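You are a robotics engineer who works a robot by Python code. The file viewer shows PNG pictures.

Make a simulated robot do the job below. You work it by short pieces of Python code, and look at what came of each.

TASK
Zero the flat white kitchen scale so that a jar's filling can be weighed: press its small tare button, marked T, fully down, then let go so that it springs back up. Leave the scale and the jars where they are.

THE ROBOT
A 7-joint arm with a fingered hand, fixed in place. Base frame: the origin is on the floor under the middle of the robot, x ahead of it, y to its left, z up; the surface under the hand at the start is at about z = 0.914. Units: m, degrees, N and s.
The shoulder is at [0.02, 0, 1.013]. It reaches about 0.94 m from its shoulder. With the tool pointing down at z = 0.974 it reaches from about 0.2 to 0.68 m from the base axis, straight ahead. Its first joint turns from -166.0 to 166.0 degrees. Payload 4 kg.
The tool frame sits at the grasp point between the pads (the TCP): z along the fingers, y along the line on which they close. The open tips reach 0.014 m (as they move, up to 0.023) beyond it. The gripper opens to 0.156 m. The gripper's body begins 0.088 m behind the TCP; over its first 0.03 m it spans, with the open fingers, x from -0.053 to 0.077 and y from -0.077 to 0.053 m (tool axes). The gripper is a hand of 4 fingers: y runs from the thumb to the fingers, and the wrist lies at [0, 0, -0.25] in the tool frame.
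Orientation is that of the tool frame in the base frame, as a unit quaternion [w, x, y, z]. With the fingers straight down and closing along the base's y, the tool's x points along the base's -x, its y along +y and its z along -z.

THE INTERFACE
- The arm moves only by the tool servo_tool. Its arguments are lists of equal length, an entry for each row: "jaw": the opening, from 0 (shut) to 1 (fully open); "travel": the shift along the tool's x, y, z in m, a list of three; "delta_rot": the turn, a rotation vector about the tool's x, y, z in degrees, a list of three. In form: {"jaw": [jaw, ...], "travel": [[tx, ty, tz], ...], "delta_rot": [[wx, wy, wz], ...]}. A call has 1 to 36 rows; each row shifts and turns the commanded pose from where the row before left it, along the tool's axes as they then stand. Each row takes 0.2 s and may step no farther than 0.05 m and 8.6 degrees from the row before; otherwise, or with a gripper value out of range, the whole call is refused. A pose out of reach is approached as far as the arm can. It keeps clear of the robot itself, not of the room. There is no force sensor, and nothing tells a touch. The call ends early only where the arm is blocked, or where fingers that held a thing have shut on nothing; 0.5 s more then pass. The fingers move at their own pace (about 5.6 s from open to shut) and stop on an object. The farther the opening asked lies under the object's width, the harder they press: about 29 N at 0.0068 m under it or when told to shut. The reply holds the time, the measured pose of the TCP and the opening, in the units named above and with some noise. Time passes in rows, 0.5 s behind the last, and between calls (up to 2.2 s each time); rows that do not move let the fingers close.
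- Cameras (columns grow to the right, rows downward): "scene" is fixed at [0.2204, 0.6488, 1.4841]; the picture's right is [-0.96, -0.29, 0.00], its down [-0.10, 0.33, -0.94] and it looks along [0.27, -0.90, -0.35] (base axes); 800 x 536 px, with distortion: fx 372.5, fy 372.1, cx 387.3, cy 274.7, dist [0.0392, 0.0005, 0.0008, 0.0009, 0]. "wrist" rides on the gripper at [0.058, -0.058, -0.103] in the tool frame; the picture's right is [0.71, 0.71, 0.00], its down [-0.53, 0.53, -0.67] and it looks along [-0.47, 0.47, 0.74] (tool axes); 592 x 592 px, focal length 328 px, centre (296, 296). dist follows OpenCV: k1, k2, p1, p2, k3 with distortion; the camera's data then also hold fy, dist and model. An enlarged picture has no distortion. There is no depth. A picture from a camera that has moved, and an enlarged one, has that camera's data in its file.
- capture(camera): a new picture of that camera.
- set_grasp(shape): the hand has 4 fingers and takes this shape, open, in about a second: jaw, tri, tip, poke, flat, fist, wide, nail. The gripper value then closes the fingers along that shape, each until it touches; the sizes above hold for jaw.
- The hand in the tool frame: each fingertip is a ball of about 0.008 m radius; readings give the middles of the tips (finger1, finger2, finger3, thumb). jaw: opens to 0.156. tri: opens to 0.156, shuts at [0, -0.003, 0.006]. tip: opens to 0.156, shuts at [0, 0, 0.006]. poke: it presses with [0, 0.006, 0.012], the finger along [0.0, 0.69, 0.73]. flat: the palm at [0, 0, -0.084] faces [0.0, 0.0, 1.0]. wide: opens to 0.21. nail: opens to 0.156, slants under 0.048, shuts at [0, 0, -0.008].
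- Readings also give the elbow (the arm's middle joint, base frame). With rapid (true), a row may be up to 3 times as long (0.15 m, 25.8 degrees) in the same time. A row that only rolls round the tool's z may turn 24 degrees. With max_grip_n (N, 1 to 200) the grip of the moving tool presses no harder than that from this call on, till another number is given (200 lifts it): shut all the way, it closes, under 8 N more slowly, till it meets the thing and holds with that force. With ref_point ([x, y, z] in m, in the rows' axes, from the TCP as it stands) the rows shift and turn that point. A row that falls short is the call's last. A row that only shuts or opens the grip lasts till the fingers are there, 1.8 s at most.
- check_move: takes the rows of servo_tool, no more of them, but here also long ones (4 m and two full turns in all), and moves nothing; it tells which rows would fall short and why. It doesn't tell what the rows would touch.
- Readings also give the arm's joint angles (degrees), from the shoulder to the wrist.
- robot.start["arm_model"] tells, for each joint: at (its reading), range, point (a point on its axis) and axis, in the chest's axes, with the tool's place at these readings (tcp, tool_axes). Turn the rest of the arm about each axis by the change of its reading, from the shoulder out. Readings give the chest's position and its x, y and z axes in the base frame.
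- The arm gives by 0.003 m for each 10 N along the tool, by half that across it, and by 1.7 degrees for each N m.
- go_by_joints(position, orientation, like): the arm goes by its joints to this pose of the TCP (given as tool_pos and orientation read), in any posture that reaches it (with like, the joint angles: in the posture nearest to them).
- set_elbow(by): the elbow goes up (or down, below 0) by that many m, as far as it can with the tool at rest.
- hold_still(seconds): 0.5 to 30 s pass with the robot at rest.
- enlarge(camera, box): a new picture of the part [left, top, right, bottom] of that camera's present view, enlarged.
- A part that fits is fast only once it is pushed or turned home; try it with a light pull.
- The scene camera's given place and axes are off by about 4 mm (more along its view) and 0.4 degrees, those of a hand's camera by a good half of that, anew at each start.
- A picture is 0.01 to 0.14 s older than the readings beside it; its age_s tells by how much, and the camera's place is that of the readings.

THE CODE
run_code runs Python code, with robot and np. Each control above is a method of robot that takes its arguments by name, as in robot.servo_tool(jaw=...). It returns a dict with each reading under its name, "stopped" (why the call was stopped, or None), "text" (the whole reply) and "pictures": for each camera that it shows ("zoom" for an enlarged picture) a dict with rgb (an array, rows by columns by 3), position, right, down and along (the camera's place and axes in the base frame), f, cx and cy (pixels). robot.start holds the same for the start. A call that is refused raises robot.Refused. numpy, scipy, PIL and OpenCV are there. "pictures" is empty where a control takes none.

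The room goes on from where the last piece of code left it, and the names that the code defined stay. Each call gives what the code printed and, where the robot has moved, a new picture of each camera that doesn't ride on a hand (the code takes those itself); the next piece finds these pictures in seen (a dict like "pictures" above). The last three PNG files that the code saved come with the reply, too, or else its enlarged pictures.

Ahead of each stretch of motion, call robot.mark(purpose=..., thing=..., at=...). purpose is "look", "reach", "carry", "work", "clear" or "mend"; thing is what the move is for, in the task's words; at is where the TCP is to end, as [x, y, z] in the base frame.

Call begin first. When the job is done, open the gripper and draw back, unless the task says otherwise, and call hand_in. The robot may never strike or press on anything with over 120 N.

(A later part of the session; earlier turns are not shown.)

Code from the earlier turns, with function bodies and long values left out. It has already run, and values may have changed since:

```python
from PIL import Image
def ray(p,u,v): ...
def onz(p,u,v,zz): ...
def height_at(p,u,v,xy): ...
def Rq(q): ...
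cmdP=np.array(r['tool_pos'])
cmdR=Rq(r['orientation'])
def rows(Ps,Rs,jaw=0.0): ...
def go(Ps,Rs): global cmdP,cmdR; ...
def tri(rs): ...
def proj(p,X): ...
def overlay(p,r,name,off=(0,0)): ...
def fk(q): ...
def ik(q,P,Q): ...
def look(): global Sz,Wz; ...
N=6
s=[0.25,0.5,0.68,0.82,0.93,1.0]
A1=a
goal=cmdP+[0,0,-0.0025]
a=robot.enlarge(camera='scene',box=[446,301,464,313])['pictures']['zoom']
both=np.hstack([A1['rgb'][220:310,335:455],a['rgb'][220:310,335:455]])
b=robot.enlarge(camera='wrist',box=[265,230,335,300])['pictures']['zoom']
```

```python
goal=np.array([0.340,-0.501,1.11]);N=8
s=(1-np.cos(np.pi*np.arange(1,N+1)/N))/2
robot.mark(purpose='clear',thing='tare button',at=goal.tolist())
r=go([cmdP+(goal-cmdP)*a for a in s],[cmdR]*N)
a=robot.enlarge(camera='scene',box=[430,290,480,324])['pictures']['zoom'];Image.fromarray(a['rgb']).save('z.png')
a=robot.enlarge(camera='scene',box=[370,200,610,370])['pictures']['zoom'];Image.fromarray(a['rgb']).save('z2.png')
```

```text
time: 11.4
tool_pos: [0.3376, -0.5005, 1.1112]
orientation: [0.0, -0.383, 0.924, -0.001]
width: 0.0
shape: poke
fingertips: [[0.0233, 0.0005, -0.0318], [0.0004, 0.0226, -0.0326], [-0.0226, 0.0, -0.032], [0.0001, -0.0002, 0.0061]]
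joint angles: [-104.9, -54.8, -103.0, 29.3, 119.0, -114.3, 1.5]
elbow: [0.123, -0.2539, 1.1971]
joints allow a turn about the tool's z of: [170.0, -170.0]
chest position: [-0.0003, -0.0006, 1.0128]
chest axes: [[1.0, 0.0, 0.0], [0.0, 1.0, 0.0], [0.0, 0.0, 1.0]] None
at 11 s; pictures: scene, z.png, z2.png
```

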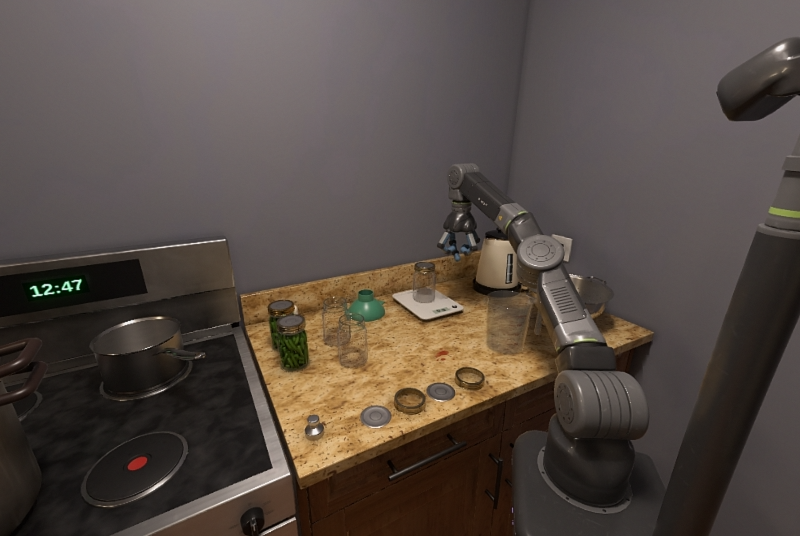

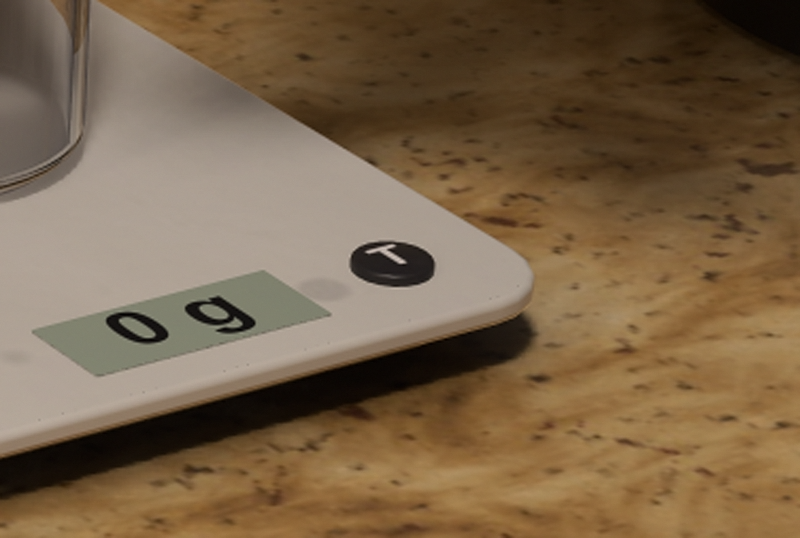

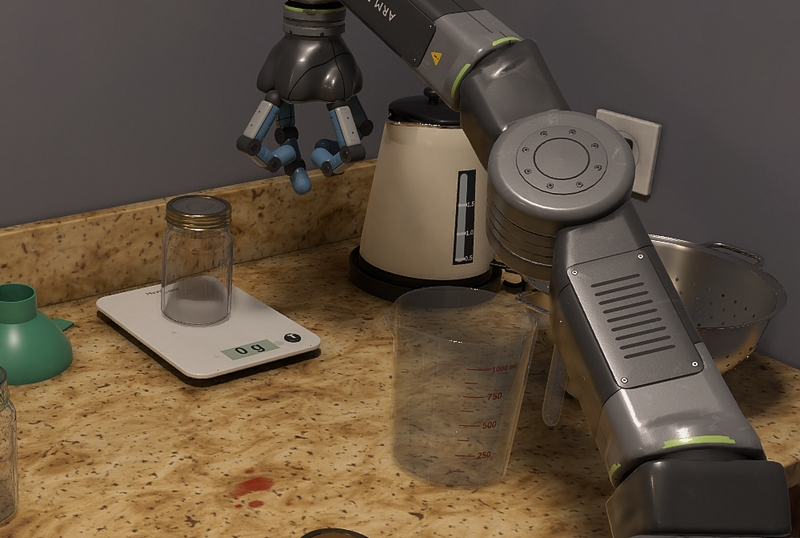

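```python
robot.mark(purpose='clear',thing='tare button',at=goal.tolist())
r=robot.set_grasp(shape='jaw');print(r['text'])
a=robot.enlarge(camera='scene',box=[370,200,610,370])['pictures']['zoom'];Image.fromarray(a['rgb']).save('z2.png')
```

```text
time: 12.3
tool_pos: [0.3376, -0.5005, 1.111]
orientation: [0.001, -0.382, 0.924, -0.001]
width: 0.151
shape: jaw
fingertips: [[0.0844, 0.0003, 0.0065], [0.0, 0.0837, 0.0075], [-0.0839, -0.0003, 0.0061], [-0.0002, -0.0839, 0.0072]]
joint angles: [-104.9, -54.8, -103.0, 29.3, 119.0, -114.3, 1.5]
elbow: [0.123, -0.2539, 1.1971]
chest position: [-0.0003, -0.0006, 1.0128]
chest axes: [[1.0, 0.0, 0.0], [0.0, 1.0, 0.0], [0.0, 0.0, 1.0]]
at 12 s; pictures: scene, z2.png
```

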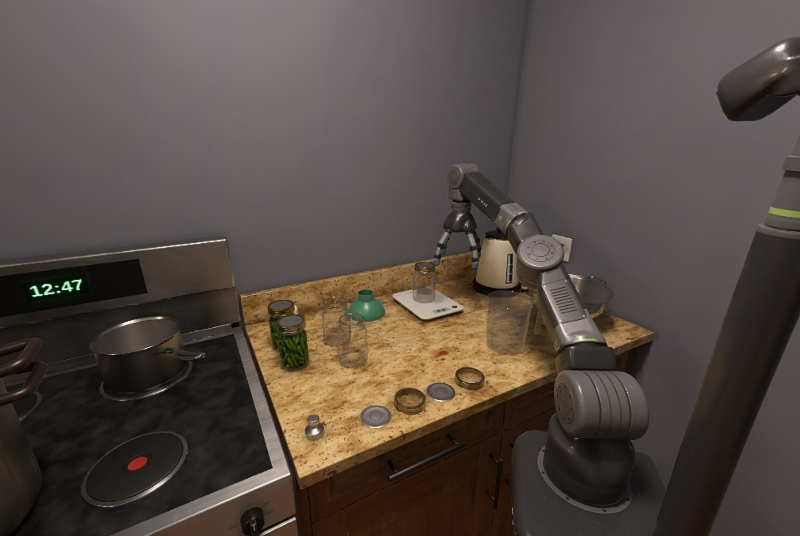

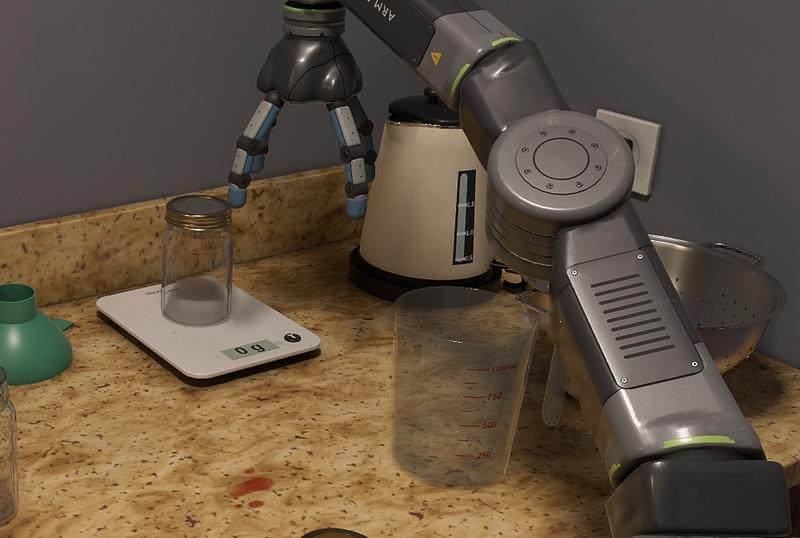

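Request:
hand_in()

```text
Handed in.
```

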